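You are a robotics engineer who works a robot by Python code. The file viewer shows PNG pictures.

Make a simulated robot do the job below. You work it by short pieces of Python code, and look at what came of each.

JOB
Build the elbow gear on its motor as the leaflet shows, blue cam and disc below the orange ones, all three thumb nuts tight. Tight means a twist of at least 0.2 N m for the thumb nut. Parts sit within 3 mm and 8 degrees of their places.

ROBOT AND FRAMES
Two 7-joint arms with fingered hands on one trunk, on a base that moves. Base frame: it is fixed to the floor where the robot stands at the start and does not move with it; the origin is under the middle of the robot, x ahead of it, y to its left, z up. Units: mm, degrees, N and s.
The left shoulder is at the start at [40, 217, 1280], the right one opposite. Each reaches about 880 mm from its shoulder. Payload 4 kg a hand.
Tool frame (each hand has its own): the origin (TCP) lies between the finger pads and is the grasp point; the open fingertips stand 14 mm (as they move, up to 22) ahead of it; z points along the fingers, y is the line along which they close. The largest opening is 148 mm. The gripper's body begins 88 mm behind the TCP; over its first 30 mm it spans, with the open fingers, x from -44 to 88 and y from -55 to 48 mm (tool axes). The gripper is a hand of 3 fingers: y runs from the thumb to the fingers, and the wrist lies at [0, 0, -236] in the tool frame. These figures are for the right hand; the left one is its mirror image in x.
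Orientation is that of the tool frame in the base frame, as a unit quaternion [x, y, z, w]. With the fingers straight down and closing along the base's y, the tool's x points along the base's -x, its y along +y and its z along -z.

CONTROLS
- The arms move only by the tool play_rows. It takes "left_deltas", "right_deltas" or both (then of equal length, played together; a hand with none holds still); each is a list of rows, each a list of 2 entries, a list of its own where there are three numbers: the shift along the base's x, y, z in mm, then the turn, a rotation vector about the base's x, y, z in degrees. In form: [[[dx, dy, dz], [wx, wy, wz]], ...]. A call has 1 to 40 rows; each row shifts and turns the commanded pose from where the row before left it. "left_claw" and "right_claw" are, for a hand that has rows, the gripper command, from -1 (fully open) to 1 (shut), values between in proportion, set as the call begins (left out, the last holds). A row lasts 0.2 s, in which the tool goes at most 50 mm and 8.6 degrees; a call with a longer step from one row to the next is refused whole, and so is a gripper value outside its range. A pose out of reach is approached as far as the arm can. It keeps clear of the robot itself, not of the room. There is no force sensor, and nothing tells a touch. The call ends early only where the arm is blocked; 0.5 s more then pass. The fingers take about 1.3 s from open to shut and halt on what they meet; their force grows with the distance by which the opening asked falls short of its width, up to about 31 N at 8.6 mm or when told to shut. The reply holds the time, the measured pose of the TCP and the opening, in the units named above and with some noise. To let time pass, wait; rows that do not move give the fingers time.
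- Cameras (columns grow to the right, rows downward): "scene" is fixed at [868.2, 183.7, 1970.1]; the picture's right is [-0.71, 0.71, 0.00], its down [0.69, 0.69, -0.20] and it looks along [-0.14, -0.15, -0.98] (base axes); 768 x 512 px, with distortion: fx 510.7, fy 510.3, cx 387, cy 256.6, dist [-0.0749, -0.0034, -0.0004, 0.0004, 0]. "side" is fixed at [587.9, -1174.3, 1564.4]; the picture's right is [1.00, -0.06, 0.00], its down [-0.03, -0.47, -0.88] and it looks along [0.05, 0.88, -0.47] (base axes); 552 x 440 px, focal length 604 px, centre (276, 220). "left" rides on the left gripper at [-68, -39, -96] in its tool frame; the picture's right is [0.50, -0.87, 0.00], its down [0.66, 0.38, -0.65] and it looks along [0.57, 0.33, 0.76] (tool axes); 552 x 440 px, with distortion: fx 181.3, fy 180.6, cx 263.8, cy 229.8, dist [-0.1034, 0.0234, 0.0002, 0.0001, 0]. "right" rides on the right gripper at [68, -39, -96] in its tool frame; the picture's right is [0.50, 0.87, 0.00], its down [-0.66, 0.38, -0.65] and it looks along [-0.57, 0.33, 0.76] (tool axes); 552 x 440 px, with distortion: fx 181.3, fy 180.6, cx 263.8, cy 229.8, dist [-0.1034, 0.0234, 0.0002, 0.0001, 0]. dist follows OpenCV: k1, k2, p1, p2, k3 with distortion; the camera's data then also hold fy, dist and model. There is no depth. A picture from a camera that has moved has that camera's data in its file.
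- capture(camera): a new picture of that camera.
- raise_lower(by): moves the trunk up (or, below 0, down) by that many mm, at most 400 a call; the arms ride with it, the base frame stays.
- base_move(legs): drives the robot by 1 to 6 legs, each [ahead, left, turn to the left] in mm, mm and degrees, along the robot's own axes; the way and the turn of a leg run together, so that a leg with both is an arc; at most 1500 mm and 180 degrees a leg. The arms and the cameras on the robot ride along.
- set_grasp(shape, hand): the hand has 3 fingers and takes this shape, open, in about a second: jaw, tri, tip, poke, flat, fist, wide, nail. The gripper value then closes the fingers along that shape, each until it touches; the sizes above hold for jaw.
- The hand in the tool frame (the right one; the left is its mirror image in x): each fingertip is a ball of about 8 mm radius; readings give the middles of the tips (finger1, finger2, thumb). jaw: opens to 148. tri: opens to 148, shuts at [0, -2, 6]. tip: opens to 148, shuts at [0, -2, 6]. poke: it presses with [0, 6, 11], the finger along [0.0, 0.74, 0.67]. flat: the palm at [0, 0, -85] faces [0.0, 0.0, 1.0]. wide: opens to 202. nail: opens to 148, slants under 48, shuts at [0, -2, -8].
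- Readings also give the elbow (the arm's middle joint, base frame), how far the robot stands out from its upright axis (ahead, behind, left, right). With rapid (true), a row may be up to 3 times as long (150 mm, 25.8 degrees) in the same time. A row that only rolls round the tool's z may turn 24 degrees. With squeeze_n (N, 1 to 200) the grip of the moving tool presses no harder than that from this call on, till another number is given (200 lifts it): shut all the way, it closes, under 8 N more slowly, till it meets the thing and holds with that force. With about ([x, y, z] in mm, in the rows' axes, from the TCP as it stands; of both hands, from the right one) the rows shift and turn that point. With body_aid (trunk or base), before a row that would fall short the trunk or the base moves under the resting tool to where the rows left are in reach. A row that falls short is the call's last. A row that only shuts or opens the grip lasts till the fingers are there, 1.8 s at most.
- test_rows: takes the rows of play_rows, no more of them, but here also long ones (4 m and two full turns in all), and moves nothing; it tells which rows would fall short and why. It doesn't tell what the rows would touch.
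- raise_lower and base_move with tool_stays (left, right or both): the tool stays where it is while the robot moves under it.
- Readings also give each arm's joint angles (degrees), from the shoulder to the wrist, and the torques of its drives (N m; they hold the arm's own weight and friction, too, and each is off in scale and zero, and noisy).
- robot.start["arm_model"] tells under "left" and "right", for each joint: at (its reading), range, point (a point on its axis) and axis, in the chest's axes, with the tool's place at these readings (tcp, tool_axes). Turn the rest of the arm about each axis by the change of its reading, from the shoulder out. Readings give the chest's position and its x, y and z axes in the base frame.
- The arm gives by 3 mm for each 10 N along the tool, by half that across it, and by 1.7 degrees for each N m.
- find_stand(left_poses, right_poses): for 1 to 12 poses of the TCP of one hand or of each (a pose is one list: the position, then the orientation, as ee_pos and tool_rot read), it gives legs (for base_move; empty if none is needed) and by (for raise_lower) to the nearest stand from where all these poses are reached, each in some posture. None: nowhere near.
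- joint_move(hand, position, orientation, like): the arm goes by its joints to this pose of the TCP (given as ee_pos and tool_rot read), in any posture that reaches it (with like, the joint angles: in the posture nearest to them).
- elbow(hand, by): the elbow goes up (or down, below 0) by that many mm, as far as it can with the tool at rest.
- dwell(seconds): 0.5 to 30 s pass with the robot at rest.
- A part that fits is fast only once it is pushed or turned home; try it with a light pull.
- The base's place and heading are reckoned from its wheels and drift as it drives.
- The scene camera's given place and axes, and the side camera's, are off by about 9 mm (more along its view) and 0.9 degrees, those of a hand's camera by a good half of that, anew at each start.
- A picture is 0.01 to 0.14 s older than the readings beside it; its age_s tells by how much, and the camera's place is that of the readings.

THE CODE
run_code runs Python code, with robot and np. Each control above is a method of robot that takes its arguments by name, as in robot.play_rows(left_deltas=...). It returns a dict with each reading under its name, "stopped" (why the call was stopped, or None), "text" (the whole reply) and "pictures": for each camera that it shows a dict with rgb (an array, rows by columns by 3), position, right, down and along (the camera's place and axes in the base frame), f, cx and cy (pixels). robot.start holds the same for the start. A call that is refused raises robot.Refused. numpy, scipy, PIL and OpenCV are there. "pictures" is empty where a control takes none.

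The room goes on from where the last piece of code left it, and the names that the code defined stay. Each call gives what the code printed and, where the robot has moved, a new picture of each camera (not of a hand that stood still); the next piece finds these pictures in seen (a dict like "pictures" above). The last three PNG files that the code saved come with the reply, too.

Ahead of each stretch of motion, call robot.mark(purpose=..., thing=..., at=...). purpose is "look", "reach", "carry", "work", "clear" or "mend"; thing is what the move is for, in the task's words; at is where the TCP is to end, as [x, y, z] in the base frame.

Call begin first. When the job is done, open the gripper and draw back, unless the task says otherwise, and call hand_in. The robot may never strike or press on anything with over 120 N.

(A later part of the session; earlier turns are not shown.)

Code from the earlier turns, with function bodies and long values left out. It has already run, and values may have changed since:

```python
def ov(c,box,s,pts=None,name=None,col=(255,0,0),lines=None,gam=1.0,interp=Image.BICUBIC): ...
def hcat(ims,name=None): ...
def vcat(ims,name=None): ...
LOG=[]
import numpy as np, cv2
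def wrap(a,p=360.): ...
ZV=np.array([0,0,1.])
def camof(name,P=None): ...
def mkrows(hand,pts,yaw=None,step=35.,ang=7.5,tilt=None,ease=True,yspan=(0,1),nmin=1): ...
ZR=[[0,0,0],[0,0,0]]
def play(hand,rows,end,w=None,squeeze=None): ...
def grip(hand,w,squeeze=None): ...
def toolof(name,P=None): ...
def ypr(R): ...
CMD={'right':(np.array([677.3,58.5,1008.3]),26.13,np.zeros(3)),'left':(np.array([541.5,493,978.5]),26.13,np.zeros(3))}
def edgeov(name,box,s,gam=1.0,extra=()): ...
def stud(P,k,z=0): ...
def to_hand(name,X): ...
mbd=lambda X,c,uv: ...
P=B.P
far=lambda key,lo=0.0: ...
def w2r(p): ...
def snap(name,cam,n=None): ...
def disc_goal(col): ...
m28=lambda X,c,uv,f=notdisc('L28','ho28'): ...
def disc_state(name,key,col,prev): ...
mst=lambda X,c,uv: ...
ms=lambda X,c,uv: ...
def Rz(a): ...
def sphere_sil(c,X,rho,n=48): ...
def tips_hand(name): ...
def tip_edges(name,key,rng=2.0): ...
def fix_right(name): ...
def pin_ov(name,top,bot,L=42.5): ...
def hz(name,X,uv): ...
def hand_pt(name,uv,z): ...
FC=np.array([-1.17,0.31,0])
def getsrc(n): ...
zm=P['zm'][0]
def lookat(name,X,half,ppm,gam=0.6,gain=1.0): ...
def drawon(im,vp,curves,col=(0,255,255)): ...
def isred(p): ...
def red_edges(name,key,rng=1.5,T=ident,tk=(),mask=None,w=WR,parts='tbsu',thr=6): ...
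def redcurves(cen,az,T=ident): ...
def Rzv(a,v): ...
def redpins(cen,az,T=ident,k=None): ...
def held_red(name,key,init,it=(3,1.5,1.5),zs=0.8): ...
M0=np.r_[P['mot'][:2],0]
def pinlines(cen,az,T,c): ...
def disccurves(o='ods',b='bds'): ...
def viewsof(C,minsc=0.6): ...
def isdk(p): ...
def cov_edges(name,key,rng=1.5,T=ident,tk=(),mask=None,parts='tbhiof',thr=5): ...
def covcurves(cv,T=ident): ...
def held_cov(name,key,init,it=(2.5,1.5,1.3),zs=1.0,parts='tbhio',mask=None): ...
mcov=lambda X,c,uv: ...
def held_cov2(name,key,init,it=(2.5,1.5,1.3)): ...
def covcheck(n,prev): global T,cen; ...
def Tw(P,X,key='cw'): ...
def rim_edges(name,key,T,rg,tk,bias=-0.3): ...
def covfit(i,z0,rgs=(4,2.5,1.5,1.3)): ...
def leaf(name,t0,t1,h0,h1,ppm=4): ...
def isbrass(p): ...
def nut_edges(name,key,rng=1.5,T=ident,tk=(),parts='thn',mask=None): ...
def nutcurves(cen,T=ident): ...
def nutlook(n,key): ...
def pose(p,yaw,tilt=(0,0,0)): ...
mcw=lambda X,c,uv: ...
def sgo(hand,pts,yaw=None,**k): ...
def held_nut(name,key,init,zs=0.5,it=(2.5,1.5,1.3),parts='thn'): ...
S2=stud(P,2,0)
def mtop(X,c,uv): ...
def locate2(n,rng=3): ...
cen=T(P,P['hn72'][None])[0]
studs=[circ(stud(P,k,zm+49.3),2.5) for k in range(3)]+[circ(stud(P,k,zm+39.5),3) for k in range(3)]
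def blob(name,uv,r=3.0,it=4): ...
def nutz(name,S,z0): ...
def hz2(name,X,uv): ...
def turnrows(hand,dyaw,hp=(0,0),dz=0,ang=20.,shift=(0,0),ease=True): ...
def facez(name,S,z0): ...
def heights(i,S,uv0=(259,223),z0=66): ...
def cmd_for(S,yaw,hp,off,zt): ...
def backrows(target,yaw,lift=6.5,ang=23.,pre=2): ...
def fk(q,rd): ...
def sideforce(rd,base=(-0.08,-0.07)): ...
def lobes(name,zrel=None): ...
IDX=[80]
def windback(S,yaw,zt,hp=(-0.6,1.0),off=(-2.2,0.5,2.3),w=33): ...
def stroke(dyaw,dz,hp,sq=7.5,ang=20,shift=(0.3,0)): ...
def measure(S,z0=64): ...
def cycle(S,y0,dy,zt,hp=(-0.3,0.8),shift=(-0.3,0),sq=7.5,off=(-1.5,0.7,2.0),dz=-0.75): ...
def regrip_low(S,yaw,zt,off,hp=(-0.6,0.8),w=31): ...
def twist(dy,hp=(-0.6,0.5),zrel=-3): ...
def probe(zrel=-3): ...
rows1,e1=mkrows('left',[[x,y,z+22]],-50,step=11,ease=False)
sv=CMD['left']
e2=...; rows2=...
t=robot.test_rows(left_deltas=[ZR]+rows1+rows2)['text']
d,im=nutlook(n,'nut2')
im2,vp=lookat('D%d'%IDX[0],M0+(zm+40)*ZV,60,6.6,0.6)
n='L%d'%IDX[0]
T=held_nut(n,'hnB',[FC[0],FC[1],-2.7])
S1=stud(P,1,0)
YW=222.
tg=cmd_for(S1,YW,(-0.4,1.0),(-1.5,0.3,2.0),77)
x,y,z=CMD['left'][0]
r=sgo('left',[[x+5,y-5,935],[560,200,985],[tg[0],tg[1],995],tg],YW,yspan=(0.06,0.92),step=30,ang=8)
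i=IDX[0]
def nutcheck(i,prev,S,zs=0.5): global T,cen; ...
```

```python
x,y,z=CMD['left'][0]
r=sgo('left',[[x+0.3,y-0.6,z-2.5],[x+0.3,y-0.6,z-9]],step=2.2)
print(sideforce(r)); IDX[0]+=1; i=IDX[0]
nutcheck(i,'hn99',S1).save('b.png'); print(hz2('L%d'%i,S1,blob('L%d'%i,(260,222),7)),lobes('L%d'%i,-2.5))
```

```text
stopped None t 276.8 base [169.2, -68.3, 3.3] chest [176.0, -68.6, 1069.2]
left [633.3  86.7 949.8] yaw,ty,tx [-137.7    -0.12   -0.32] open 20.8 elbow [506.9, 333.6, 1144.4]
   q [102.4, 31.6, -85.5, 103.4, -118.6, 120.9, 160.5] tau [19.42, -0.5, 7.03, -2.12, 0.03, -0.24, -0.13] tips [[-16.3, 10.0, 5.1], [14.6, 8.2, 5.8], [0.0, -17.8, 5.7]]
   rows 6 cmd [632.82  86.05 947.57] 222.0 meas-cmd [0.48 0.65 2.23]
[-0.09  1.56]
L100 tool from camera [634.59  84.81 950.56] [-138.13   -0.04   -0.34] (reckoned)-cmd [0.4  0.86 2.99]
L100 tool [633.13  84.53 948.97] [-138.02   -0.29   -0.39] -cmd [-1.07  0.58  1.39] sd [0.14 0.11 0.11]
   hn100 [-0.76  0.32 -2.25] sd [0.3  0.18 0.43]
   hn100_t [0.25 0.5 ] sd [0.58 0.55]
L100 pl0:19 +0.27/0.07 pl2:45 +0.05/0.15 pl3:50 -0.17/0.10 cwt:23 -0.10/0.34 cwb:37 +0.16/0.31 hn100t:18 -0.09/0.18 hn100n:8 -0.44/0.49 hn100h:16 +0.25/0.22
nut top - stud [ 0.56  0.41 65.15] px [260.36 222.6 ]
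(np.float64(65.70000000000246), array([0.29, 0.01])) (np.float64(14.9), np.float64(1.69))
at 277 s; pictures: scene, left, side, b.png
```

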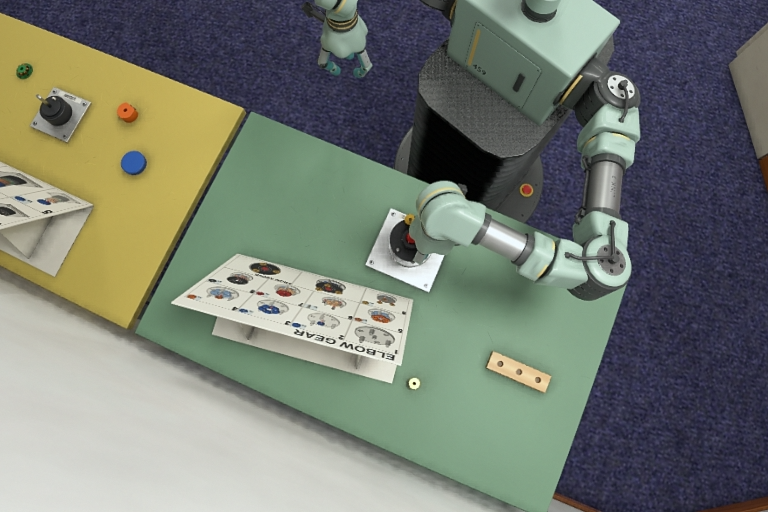

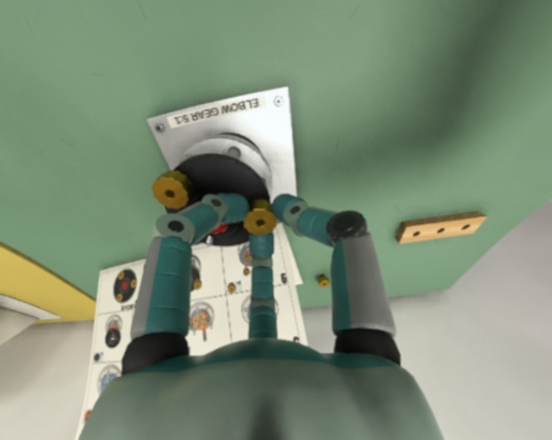

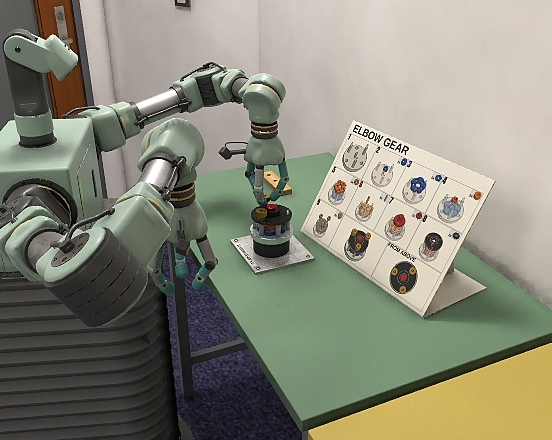

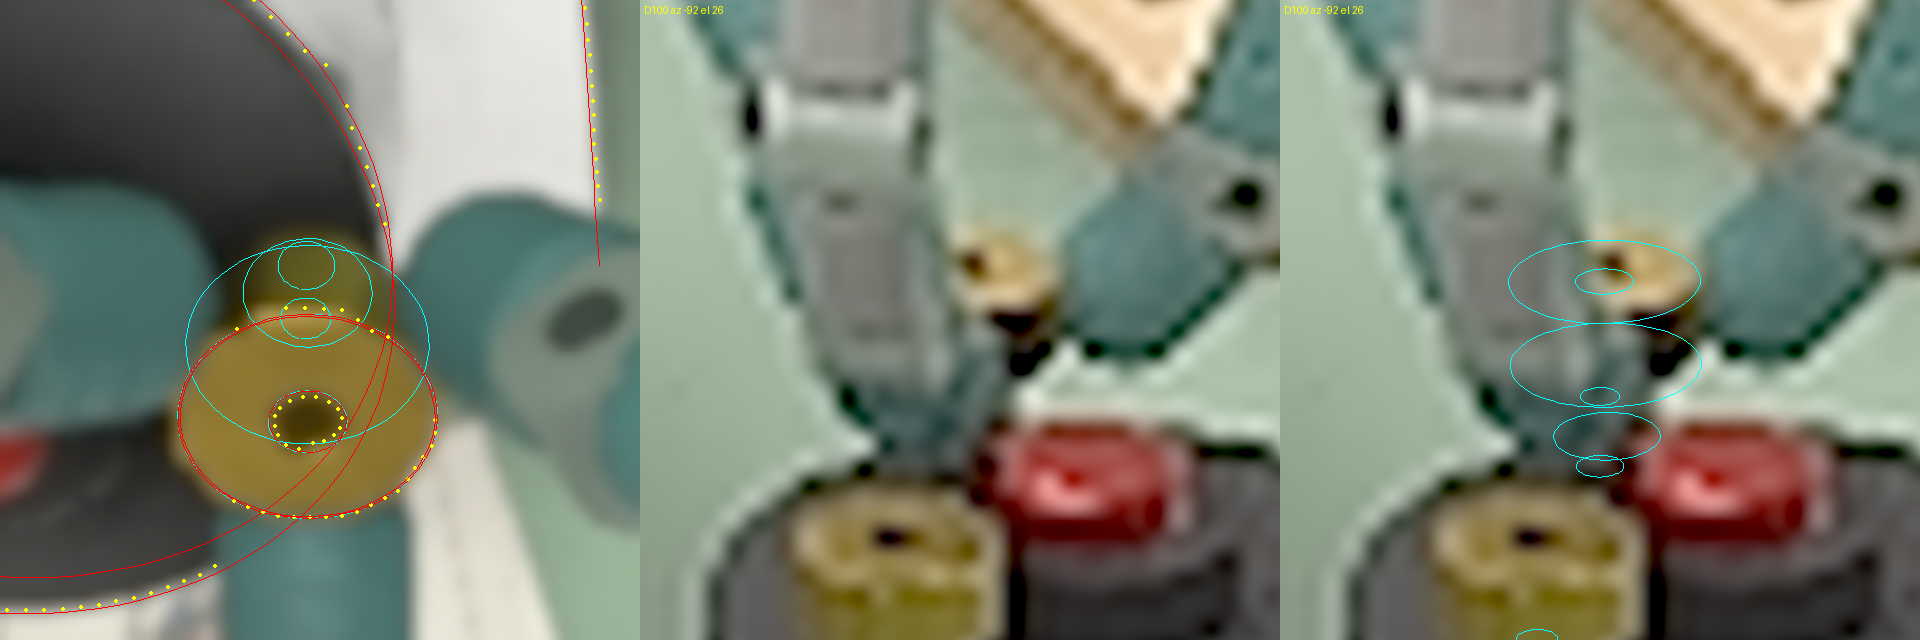

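```python
robot.mark(purpose='work',thing='thumb nut',at=[float(v) for v in CMD['left'][0]])
rows,end=turnrows('left',-282,(-0.3,0.6),-0.4,ang=20,shift=(-0.2,0.2))
t=robot.test_rows(left_deltas=rows)['text']; assert 'every row' in t
r=play('left',rows,end); print(sideforce(r))
c_=measure(S1,65); print(lobes(c_,-2.5))
hcat([ov(camof(m),(220,180,300,260),7,gam=0.7) for m in('L100',c_)]+[lookat('D'+c_[1:],S1+(zm+58)*ZV,40,7,0.6)[0]]).save('b.png')
```

```text
stopped None t 280.5 base [169.2, -68.3, 3.3] chest [175.7, -68.4, 1069.2]
left [632.2  86.2 949.1] yaw,ty,tx [-59.75  -0.2   -0.11] open 18.7 elbow [485.9, 326.6, 1211.8]
   q [117.1, 30.1, -106.6, 103.8, -98.5, 98.9, -114.7] tau [20.48, -2.04, 7.61, -4.06, -0.18, -0.68, -0.14] tips [[-16.3, 9.6, 6.9], [14.7, 8.5, 6.2], [0.2, -16.9, 5.8]]
   rows 16 cmd [632.88  85.44 947.17] -60.0 meas-cmd [-0.68  0.76  1.93]
[-1.68  2.68]
L101 tool from camera [632.63  84.83 949.96] [-60.19  -0.26  -0.18] (reckoned)-cmd [-1.63  1.48  2.78]
L101 tool [632.69  84.06 949.22] [-59.97  -0.49  -0.16] -cmd [-1.56  0.71  2.05] sd [0.11 0.1  0.08]
101 px [260.8  222.79] hand cam 65.96 [1.37 0.02] side face 64.94 side hole (np.float64(65.94), array([0.21, 0.  ])) tool 67.65 cmd 65.6 read 67.53
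(np.float64(-14.1), np.float64(1.64))
at 281 s; pictures: scene, left, side, b.png
```

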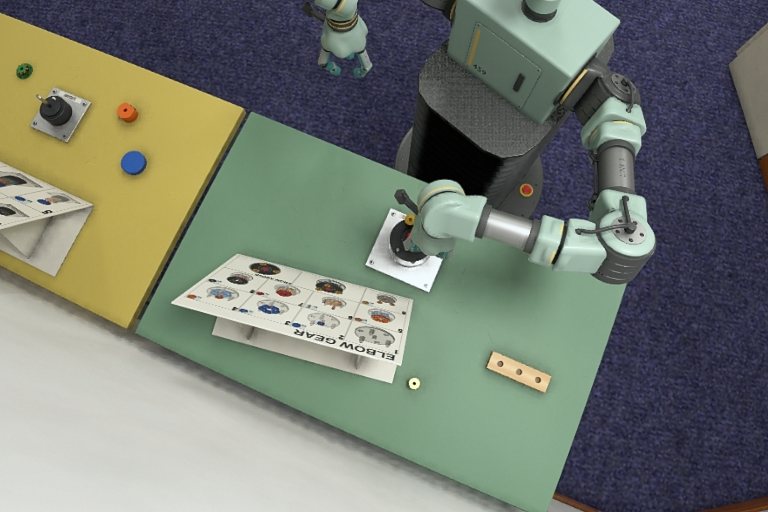

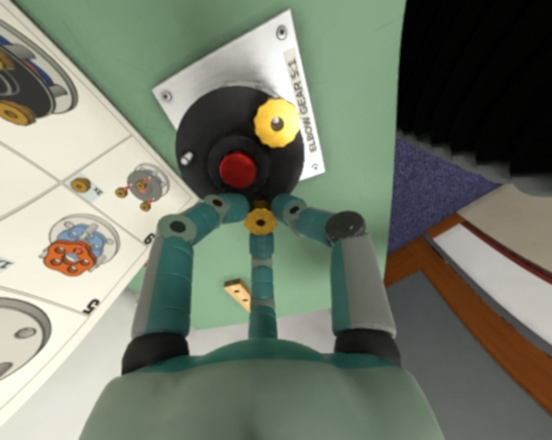

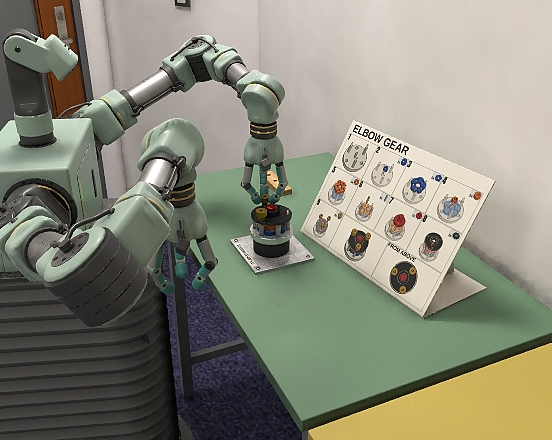

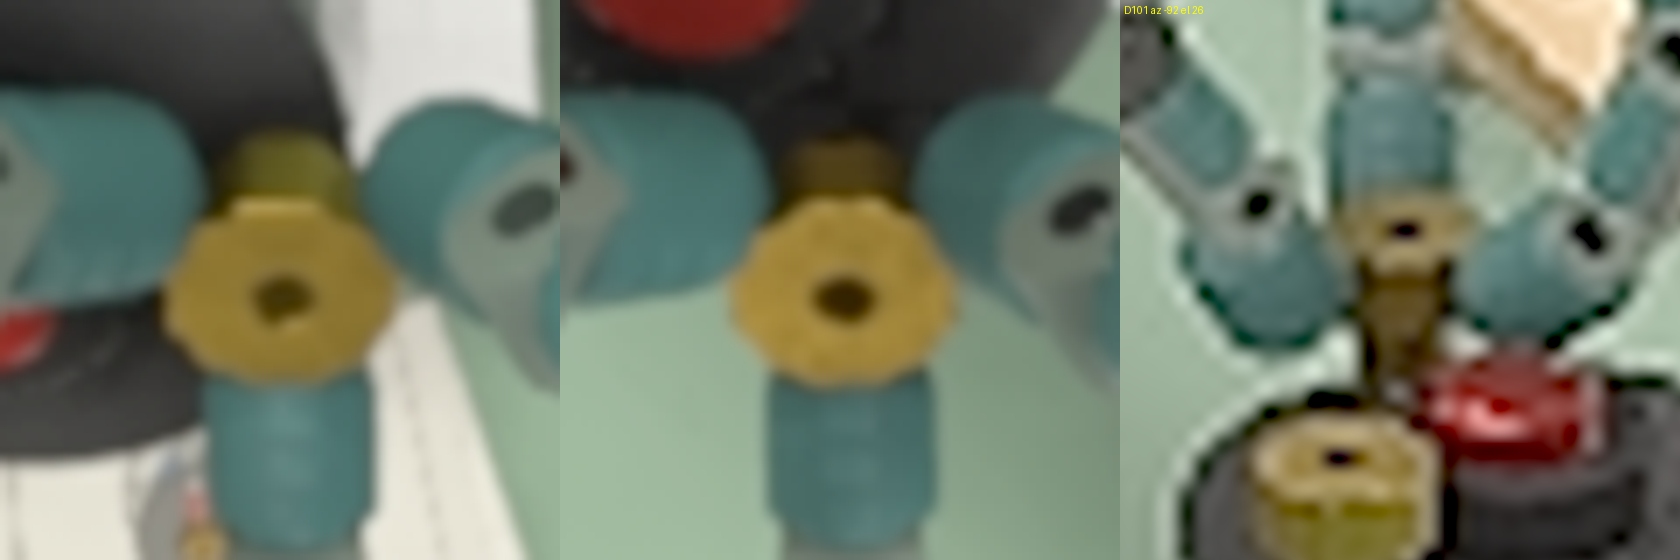

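```python
import io,contextlib
def quiet(f,*a,**k):
    s=io.StringIO()
    try:
        with contextlib.redirect_stdout(s): out=f(*a,**k)
    finally:
        for l in s.getvalue().splitlines():
            if any(w in l for w in('hand cam','LOBES','side force','!!!','>>','NOT MOVED')) or (l.startswith('stopped') and 'None' not in l): print(l[:170])
    return out
def nuth(n,S): return float(hz2(n,S,blob(n,(260,221),7))[0])
ims=[]; H=[nuth('L101',S1)]
for j in range(3):
    ims.append(quiet(cycle,S1,222,-282,69.2-0.2*j,hp=(-0.3,0.6),shift=(-0.4,0.6),off=(-1.3,0.5,1.9)))
    H.append(nuth('L%d'%IDX[0],S1)); print('H',np.round(H,2),LOG[-1]['left_fingertips'])
    if H[-2]-H[-1]<0.45 or LOG[-1]['left_joint torques'][6]<-0.21: break
vcat(ims).save('b.png')
```

```text
102 px [258.24 222.73] hand cam 64.9 [0.46 0.01] side face 66.76 side hole (np.float64(65.78), array([-0.04, -0.  ])) tool 68.97 cmd 67.3 read 69.93
   side force [ 0.6 -3.6]
104 px [258.43 221.28] hand cam 65.2 [1.18 0.04] side face 63.62 side hole (np.float64(66.28), array([ 0.01, -0.  ])) tool 68.58 cmd 66.55 read 69.83
LOBES [(5.3, 1.98), (3.9, 0.9), (6.1, 0.89)] tau7 -0.13
H [65.96 65.2 ] [[-17.0, 8.3, 5.4], [16.1, 9.1, 6.2], [0.4, -15.5, 6.4]]
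105 px [258.34 222.02] hand cam 64.3 [0.09 0.  ] side face 65.94 side hole (np.float64(65.44), array([-0.55,  0.  ])) tool 69.53 cmd 67.1 read 69.43
   side force [ 0.3 -3.1]
107 px [258.88 220.84] hand cam 64.32 [1.28 0.04] side face 62.22 side hole (np.float64(54.9), array([ 0.74, -0.  ])) tool 68.67 cmd 66.35 read 69.03
LOBES [(1.1, 0.58), (-3.7, 0.84), (-7.2, 1.7)] tau7 -0.13
H [65.96 65.2  64.32] [[-17.3, 9.2, 6.3], [15.6, 9.2, 5.8], [0.0, -15.4, 6.1]]
108 px [257.9  221.32] hand cam 63.54 [0.42 0.  ] side face 65.34 side hole (np.float64(62.06), array([-2.27,  0.02])) tool 69.44 cmd 66.9 read 69.43
   side force [ 0.7 -1.6]
110 px [259.33 220.36] hand cam 63.7 [1.32 0.03] side face 60.26 side hole (np.float64(63.38), array([-0.05,  0.  ])) tool 68.58 cmd 66.15 read 68.63
LOBES [(4.7, 1.13), (12.0, 0.27), (-15.0, 1.17)] tau7 -0.17
H [65.96 65.2  64.32 63.7 ] [[-17.1, 8.8, 6.0], [15.1, 8.6, 6.3], [-0.3, -16.4, 5.2]]
at 311 s; pictures: scene, side, b.png
```

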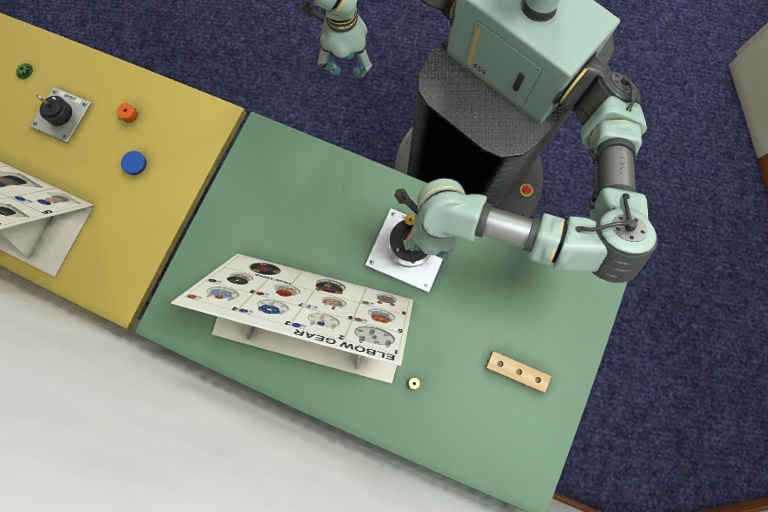

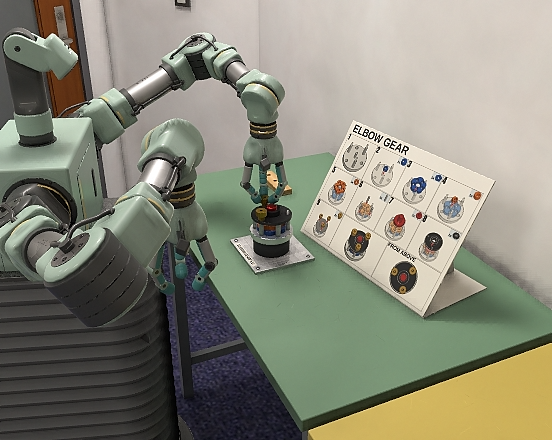

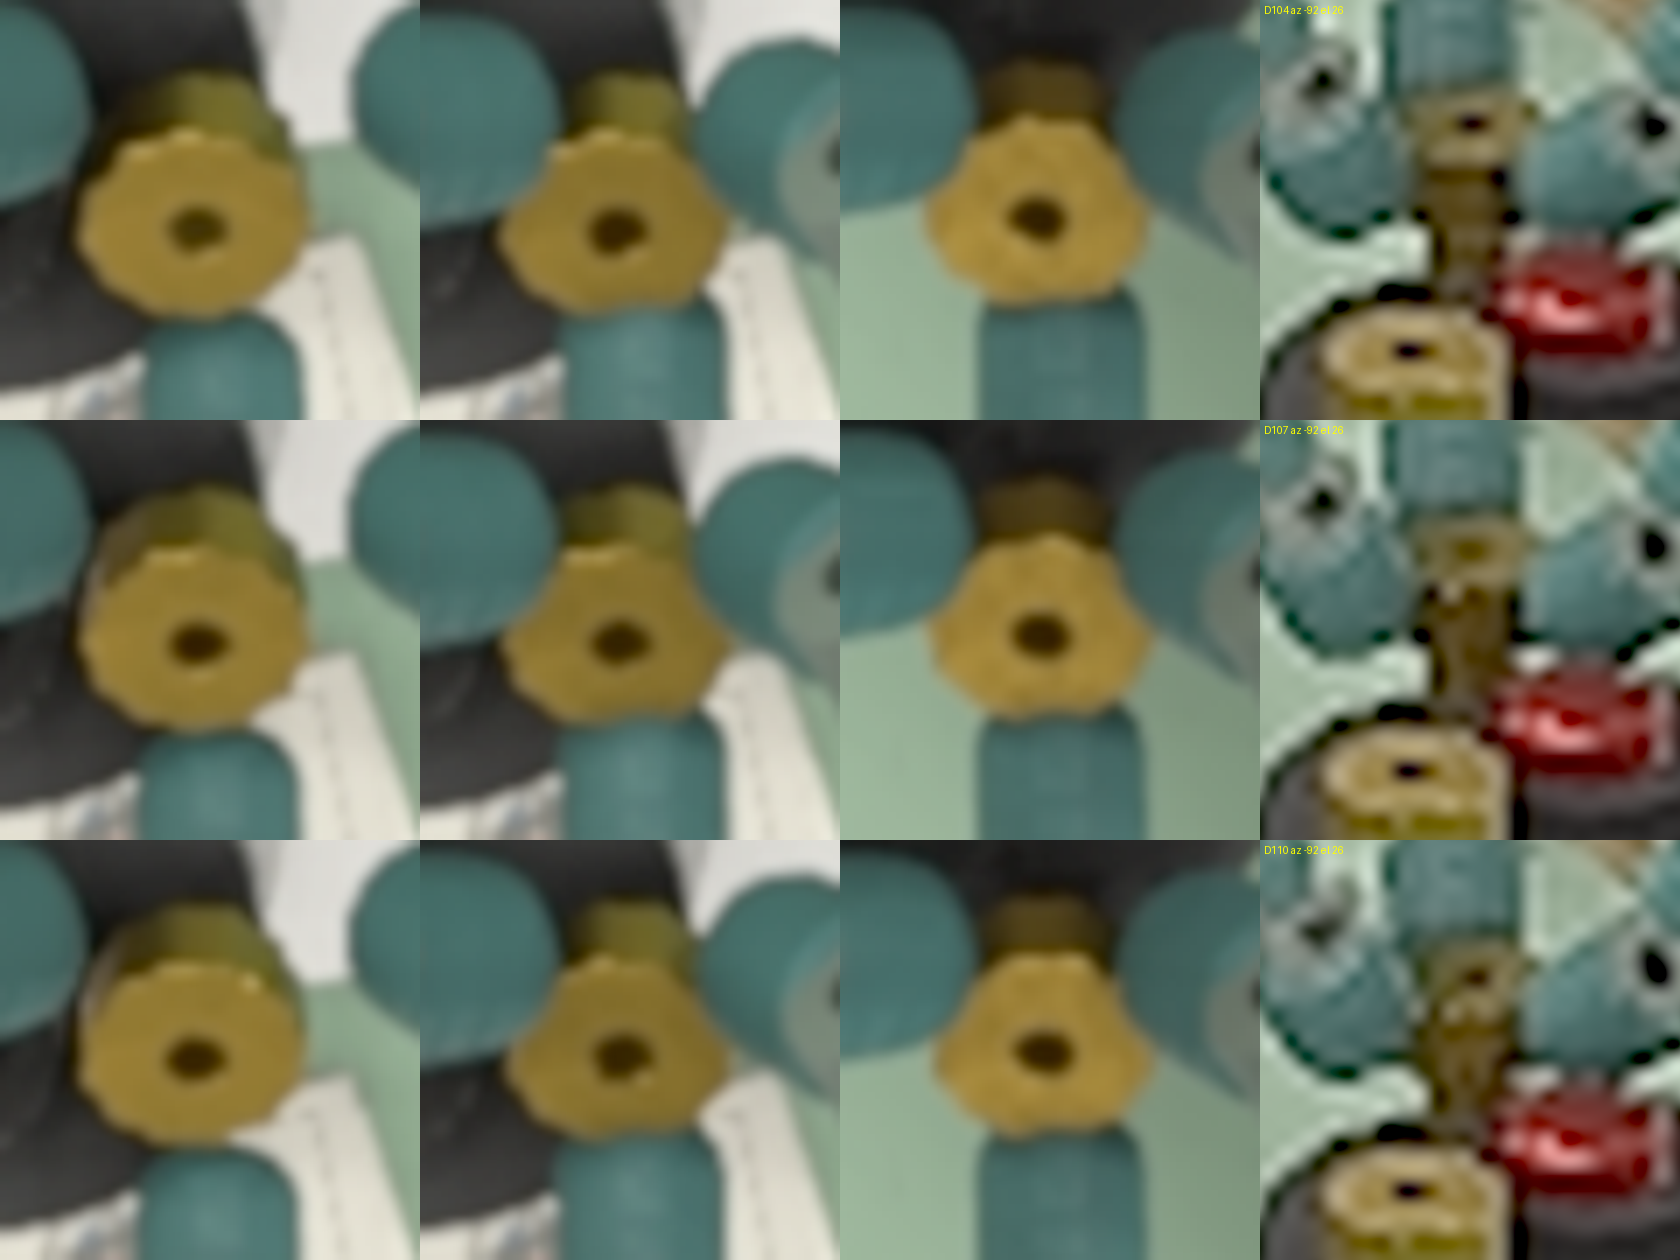

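```python
ims=[]
for j in range(2):
    ims.append(quiet(cycle,S1,222,-282,68.2-0.2*j,hp=(-0.5,0.7),shift=(-0.4,0.7),off=(-1.4,1.4,2.2)))
    H.append(nuth('L%d'%IDX[0],S1)); r=LOG[-1]; print('H',np.round(H,2),r['left_fingertips'],'lag',wrap(ypr(toolof('L%d'%IDX[0])[1])[0]+60))
    if H[-2]-H[-1]<0.45 or LOG[-1]['left_joint torques'][6]<-0.21: break
vcat(ims).save('b.png')
```

```text
111 px [258.99 221.07] hand cam 62.66 [ 0.15 -0.  ] side face 64.44 side hole (np.float64(60.66), array([-1.55,  0.01])) tool 68.91 cmd 66.0 read 69.43
   side force [ 0.6 -3.2]
113 px [259.2  220.84] hand cam 62.92 [1.37 0.04] side face 61.52 side hole (np.float64(64.18), array([-0.04, -0.  ])) tool 67.87 cmd 65.25 read 67.53
LOBES [(0.8, 1.35), (6.8, 0.4), (2.5, 0.79)] tau7 -0.15
H [65.96 65.2  64.32 63.7  62.92] [[-17.2, 9.2, 6.0], [15.7, 8.7, 4.9], [-0.3, -15.7, 4.9]] lag -0.28086889461758346
114 px [259.84 220.85] hand cam 61.98 [0.39 0.  ] side face 63.62 side hole (np.float64(62.46), array([-0.83,  0.01])) tool 68.86 cmd 65.8 read 70.03
   side force [ 1.2 -1.2]
116 px [260.22 215.68] hand cam 62.24 [1.71 0.06] side face 61.7 side hole (np.float64(63.44), array([-1.21,  0.01])) tool 73.78 cmd 65.05 read 74.23
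LOBES [(-7.2, 1.4), (-6.8, 0.94), (-12.0, 0.87)] tau7 -0.31
H [65.96 65.2  64.32 63.7  62.92 62.24] [[-8.1, 14.8, 3.9], [15.4, 1.8, 3.8], [-0.6, -10.1, 2.9]] lag 0.12403295442874196
at 330 s; pictures: scene, left, side, b.png
```

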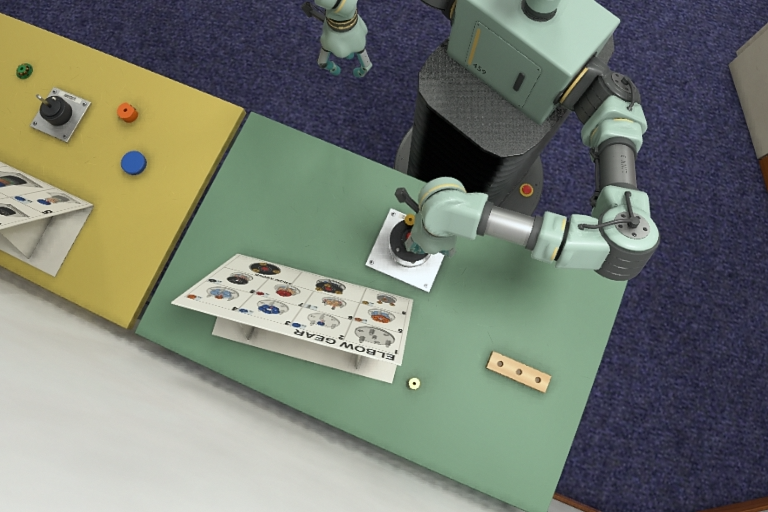

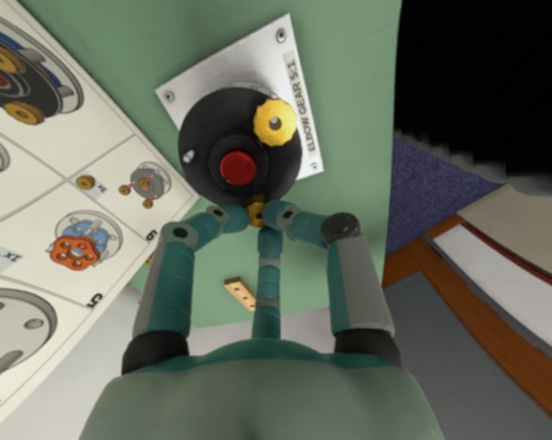

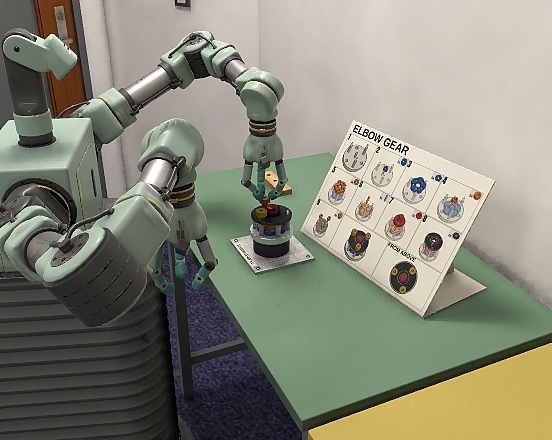

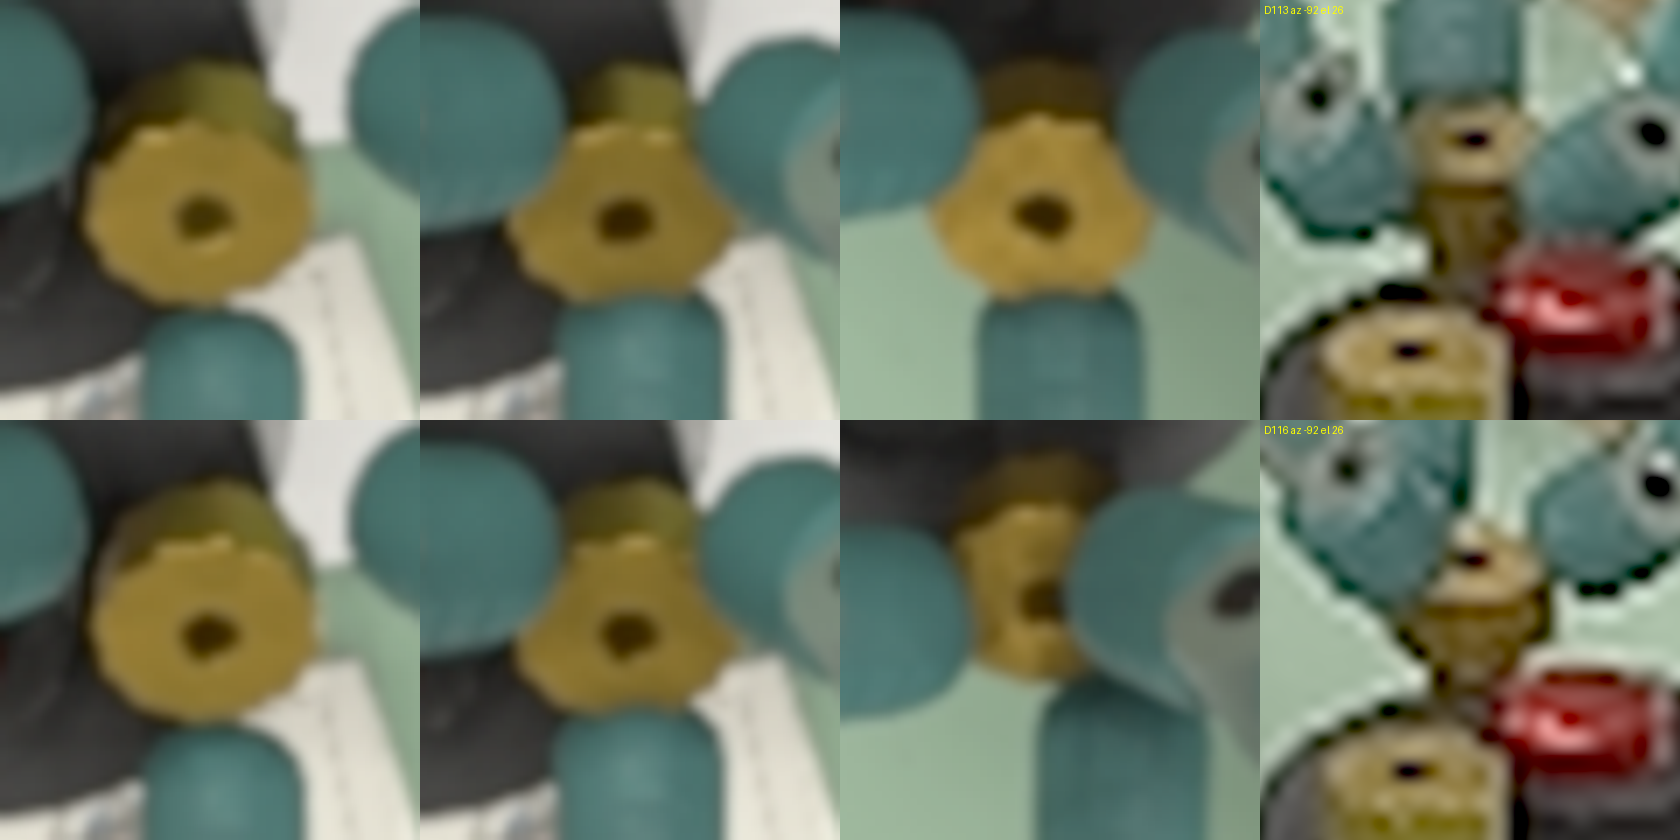

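```python
def regrip_low(S,yaw,zt,off,hp=(-0.8,0.6),w=31,pre=2):
    tgt=cmd_for(S,yaw,hp,off,zt); robot.mark(purpose='reach',thing='thumb nut',at=[float(v) for v in tgt])
    return sgo('left',[tgt],yaw,w=w,pre=pre,ang=8.3,step=3,ease=False)
S1c=S1+np.array([-0.6,0.1,0])
r=regrip_low(S1c,-22,64.8,(-1.5,1.0,2.4),pre=3); a=measure(S1c,62)
print(lobes(a,-2.8)); print('nut in hand',to_hand(a,S1c+(zm+62)*ZV))
hcat([ov(camof(a),(200,170,320,270),7,gam=0.7),lookat('D'+a[1:],S1+(zm+55)*ZV,45,7.7,0.6)[0]]).save('b.png')
```

```text
stopped None t 332.9 base [169.2, -68.3, 3.3] chest [174.2, -69.0, 1067.2]
left [631.6  86.6 947.7] yaw,ty,tx [-21.43  -0.04   0.23] open 31.6 elbow [482.5, 323.3, 1219.0]
   q [117.9, 29.7, -108.1, 103.8, -97.5, 97.8, -76.2] tau [18.31, -1.51, 6.52, -3.41, -0.11, -0.03, -0.06] tips [[-20.2, 11.3, 6.2], [21.2, 13.0, 6.0], [-0.1, -23.3, 5.7]]
   rows 8 cmd [633.4   84.71 943.97] -22 meas-cmd [-1.8   1.89  3.73]
L117 tool from camera [632.22  83.68 947.25] [-21.82  -0.14   0.25] (reckoned)-cmd [-2.55  1.06  3.28]
L117 tool [632.93  84.57 947.97] [-21.73  -0.29   0.28] -cmd [-1.85  1.95  3.99] sd [0.1  0.11 0.08]
117 px [260.86 220.96] hand cam 62.9 [ 0.26 -0.  ] side face 63.18 side hole (np.float64(61.62), array([-1.02,  0.01])) tool 66.39 cmd 62.4 read 66.13
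(np.float64(11.8), np.float64(0.49))
nut in hand [-0.13 -0.18 -4.39]
at 333 s; pictures: scene, left, side, b.png
```

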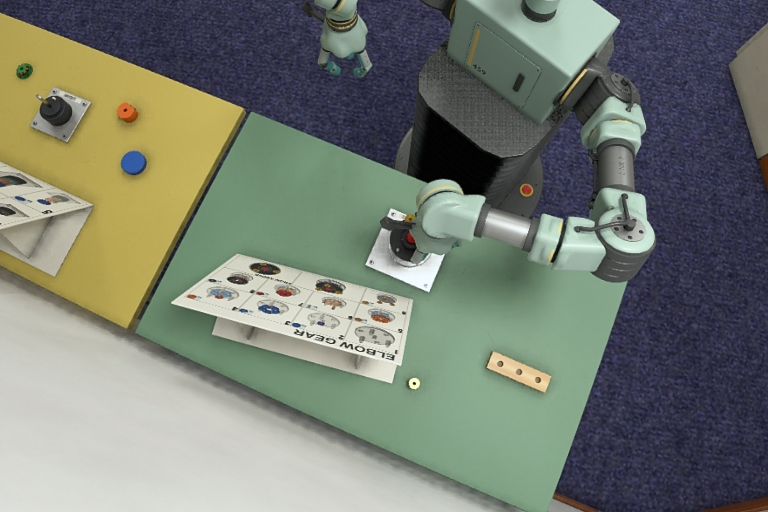

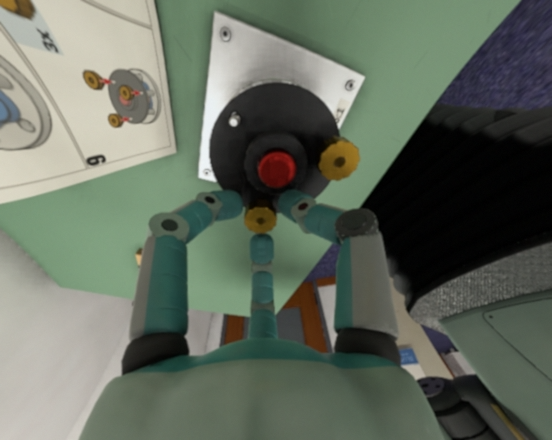

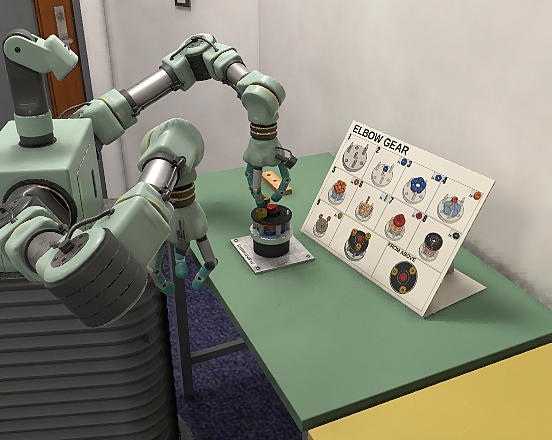

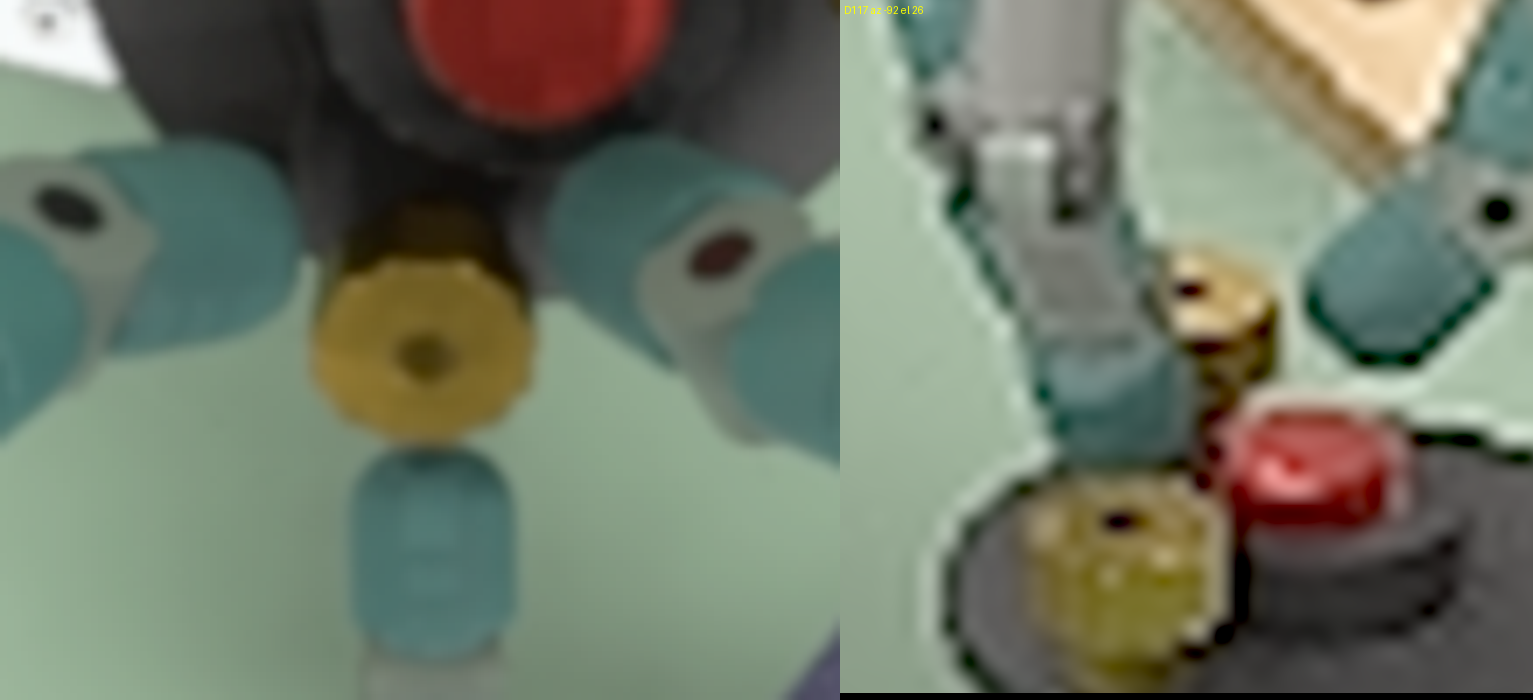

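```python
x,y,z=CMD['left'][0]
robot.mark(purpose='work',thing='thumb nut',at=[x+0.3,y-0.5,z-1.4])
r=sgo('left',[[x+0.3,y-0.5,z-1.4]])
r=grip('left',0,20); n1=quiet(probe); n2=quiet(twist,-36); print(LOG[-1]['left_fingertips'],LOG[-1]['left_joint torques'])
hcat([ov(camof(m),(215,175,307,267),6.5,gam=0.7) for m in(a,n1,n2)]).save('b.png')
```

```text
stopped None t 333.7 base [169.2, -68.3, 3.3] chest [174.2, -69.0, 1067.2]
left [632.7  86.7 946.3] yaw,ty,tx [-21.56  -0.18   0.32] open 31.6 elbow [485.3, 323.7, 1213.6]
   q [117.7, 29.6, -108.1, 103.8, -97.7, 97.6, -76.1] tau [18.31, -1.22, 6.21, -3.61, -0.13, -0.17, -0.13] tips [[-20.2, 11.3, 6.2], [21.2, 13.0, 6.0], [-0.1, -23.3, 5.7]]
   rows 1 cmd [633.7   84.21 942.57] -22 meas-cmd [-1.    2.49  3.73]
stopped None t 335.8 base [169.2, -68.3, 3.3] chest [174.4, -69.0, 1067.2]
left [632.9  84.5 945.6] yaw,ty,tx [-21.56  -0.18   0.32] open 20.9 elbow [485.3, 323.7, 1213.6]
   q [117.6, 29.7, -108.1, 103.8, -97.7, 97.6, -76.2] tau [21.45, -0.9, 7.56, -4.43, -0.46, -0.18, -0.08] tips [[-15.2, 7.7, 4.9], [14.6, 8.3, 5.3], [-0.5, -15.7, 4.9]]
   rows 1 cmd [633.7   84.21 942.57] -22 meas-cmd [-0.8   0.29  3.03]
>> L118 tau7 -0.08 yaw lag 0.13 read 0.44 lobes 11.6 0.84 nut angle -10.3 tool z 63.9 F [-1.3 -0.9]
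>> L119 tau7 -0.25 yaw lag 0.77 read 0.87 lobes 13.0 1.35 nut angle -14.2 tool z 63.6 F [-0.7  2.2]
[[-12.4, 14.2, 4.7], [16.3, 2.7, 4.2], [-0.5, -15.7, 4.9]] [21.67, -2.07, 8.53, -3.56, 0.0, -0.46, -0.25]
at 338 s; pictures: scene, left, side, b.png
```

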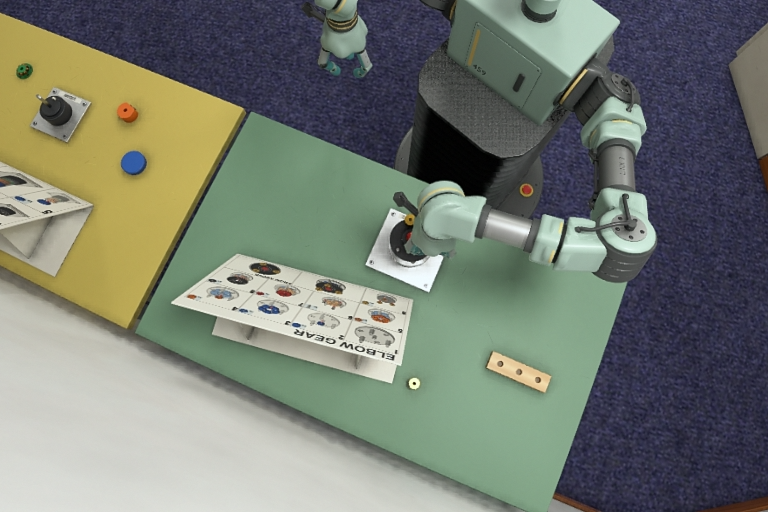

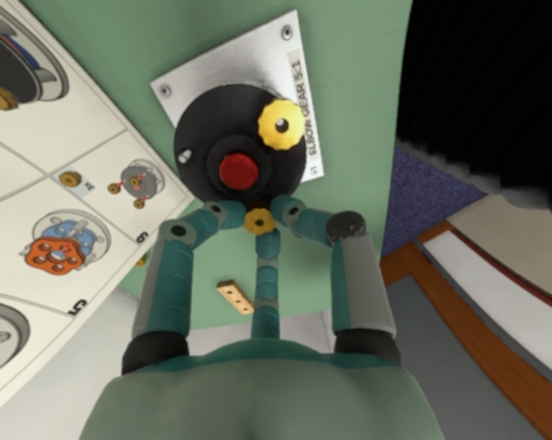

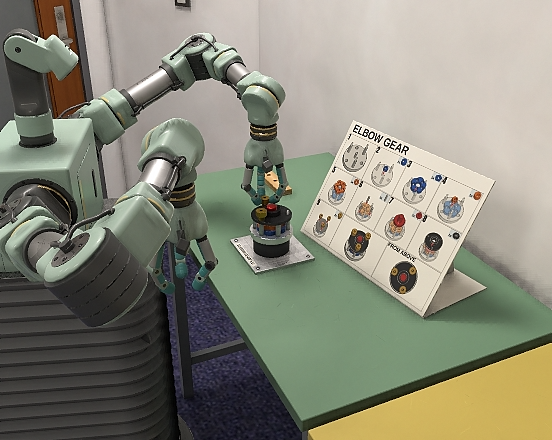

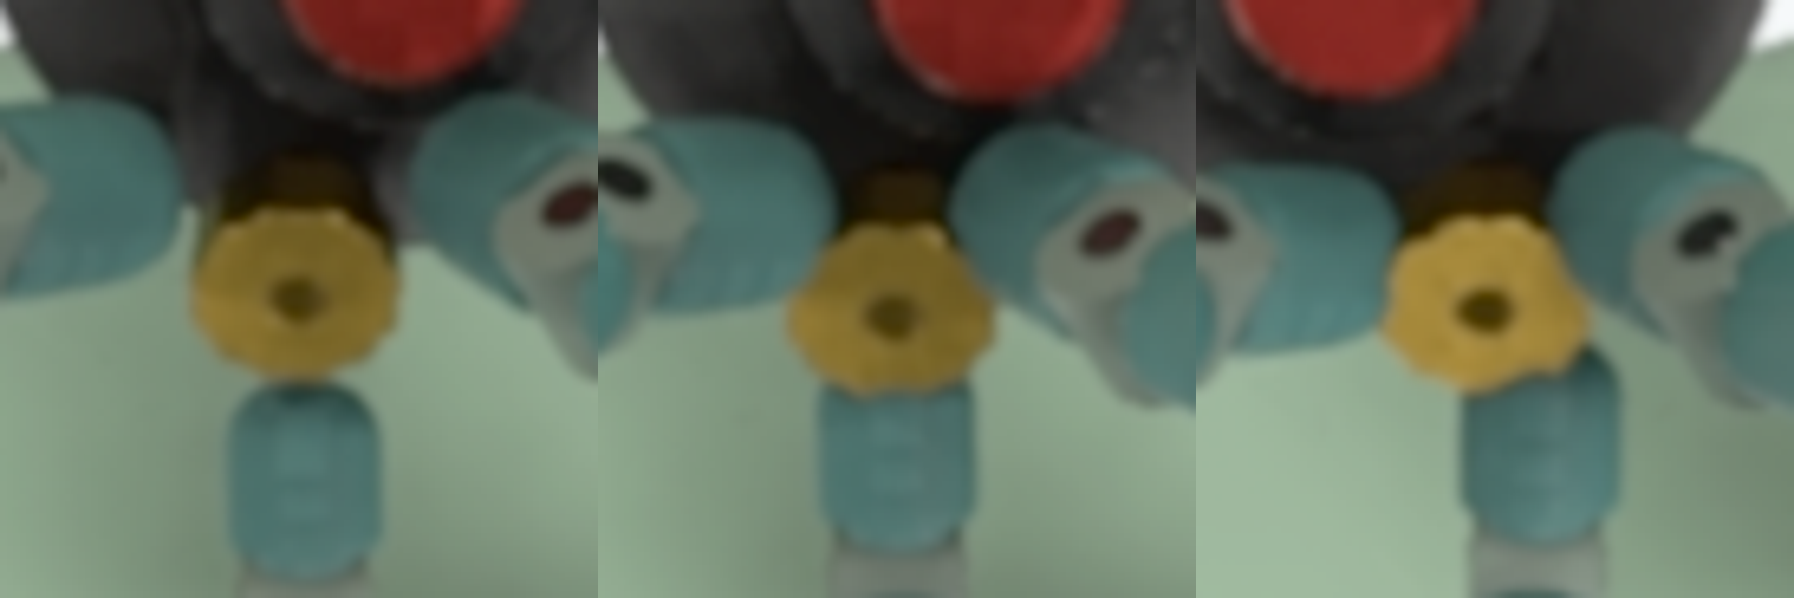

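```python
for j in range(3):
    r=robot.dwell(seconds=0.5); print(r['clock'],r['left_joint torques'],r['left_joint angles'][6],r['left_fingertips'],r['right_joint torques'][4:])
rt=np.array([l['right_joint torques'][6] for l in LOG[-60:] if 'right_joint torques' in l]); print('right tau7 noise',rt.mean(),rt.std())
```

```text
338.1 [21.42, -2.06, 8.82, -3.56, 0.11, -0.83, -0.32] -111.4 [[-14.2, 12.9, 5.2], [15.4, 5.3, 3.8], [-0.5, -15.7, 4.9]] [-0.02, 0.08, -0.33]
338.6 [20.96, -2.7, 8.98, -3.72, 0.08, -0.97, -0.34] -111.3 [[-14.2, 12.2, 5.4], [13.9, 5.6, 4.4], [-0.5, -15.7, 4.9]] [0.05, 0.09, -0.34]
339.1 [20.77, -2.58, 9.18, -3.74, 0.09, -1.12, -0.37] -111.3 [[-15.4, 11.5, 6.3], [13.7, 6.5, 4.0], [-0.5, -15.7, 4.9]] [-0.07, 0.1, -0.33]
right tau7 noise -0.3241666666666667 0.04480668352923355
at 339 s; pictures: scene, side
```

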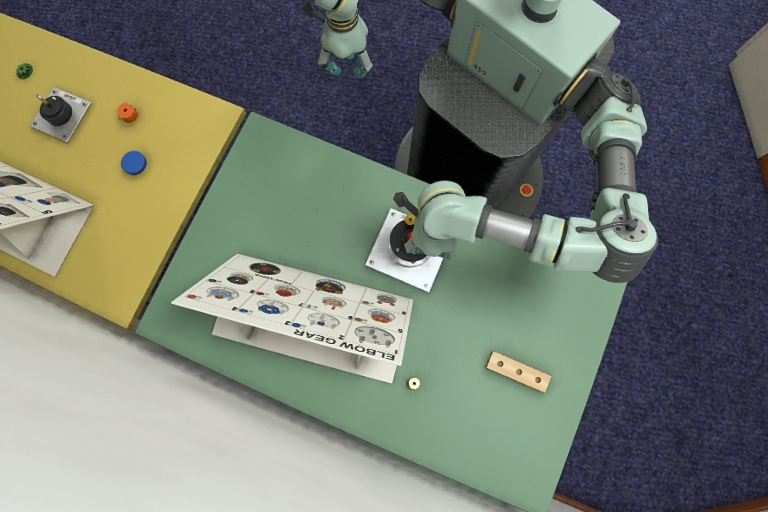

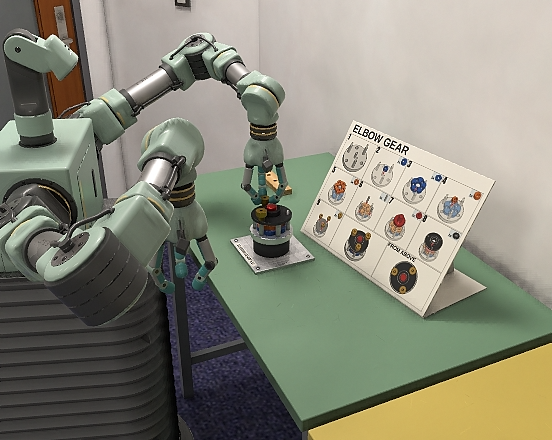

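```python
fr=np.array([l['left_joint torques'][6] for l in LOG if 'left_joint torques' in l and l['left_opening']>30 and l['clock']>100]); print('idle tau7',fr.mean(),fr.std(),len(fr))
rows,end=turnrows('left',-12,(-0.6,0.5),0,ang=4.1,ease=False,shift=(-0.3,0.6)); r=play('left',rows+[ZR],end,w=0,squeeze=30)
n3=quiet(probe)
r=robot.dwell(seconds=0.5); print(r['clock'],r['left_joint torques'],r['left_joint angles'][6],r['left_fingertips'])
hcat([ov(camof(m),(205,165,317,277),6.5,gam=0.7) for m in(n2,n3)]).save('b.png')
```

```text
idle tau7 -0.08099999999999999 0.03717974358885942 30
stopped None t 340.6 base [169.3, -68.3, 3.3] chest [173.3, -69.4, 1068.5]
left [628.9  81.  953.1] yaw,ty,tx [-69.89  -0.56  -0.39] open 5.0 elbow [482.7, 325.2, 1220.4]
   q [119.0, 29.7, -108.8, 104.1, -95.9, 96.1, -124.0] tau [14.8, 1.32, 2.08, -3.86, -1.71, 0.27, -0.11] tips [[-13.2, -1.2, 6.2], [-4.0, 2.2, -0.6], [-0.6, -12.8, 6.1]]
   rows 4 cmd [632.77  84.76 942.57] -70 meas-cmd [-3.87 -3.76 10.53]
>> L120 tau7 -0.11 yaw lag -0.09 read 0.11 lobes -8.7 1.21 nut angle 11.2 tool z 71.0 F [-3.8 -8. ]
341.1 [14.89, 0.83, 1.83, -4.09, -1.88, 0.25, -0.12] -124.1 [[-14.3, -1.8, 6.3], [-4.0, 2.2, -0.6], [-0.4, -13.0, 7.1]]
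at 341 s; pictures: scene, left, side, b.png
```

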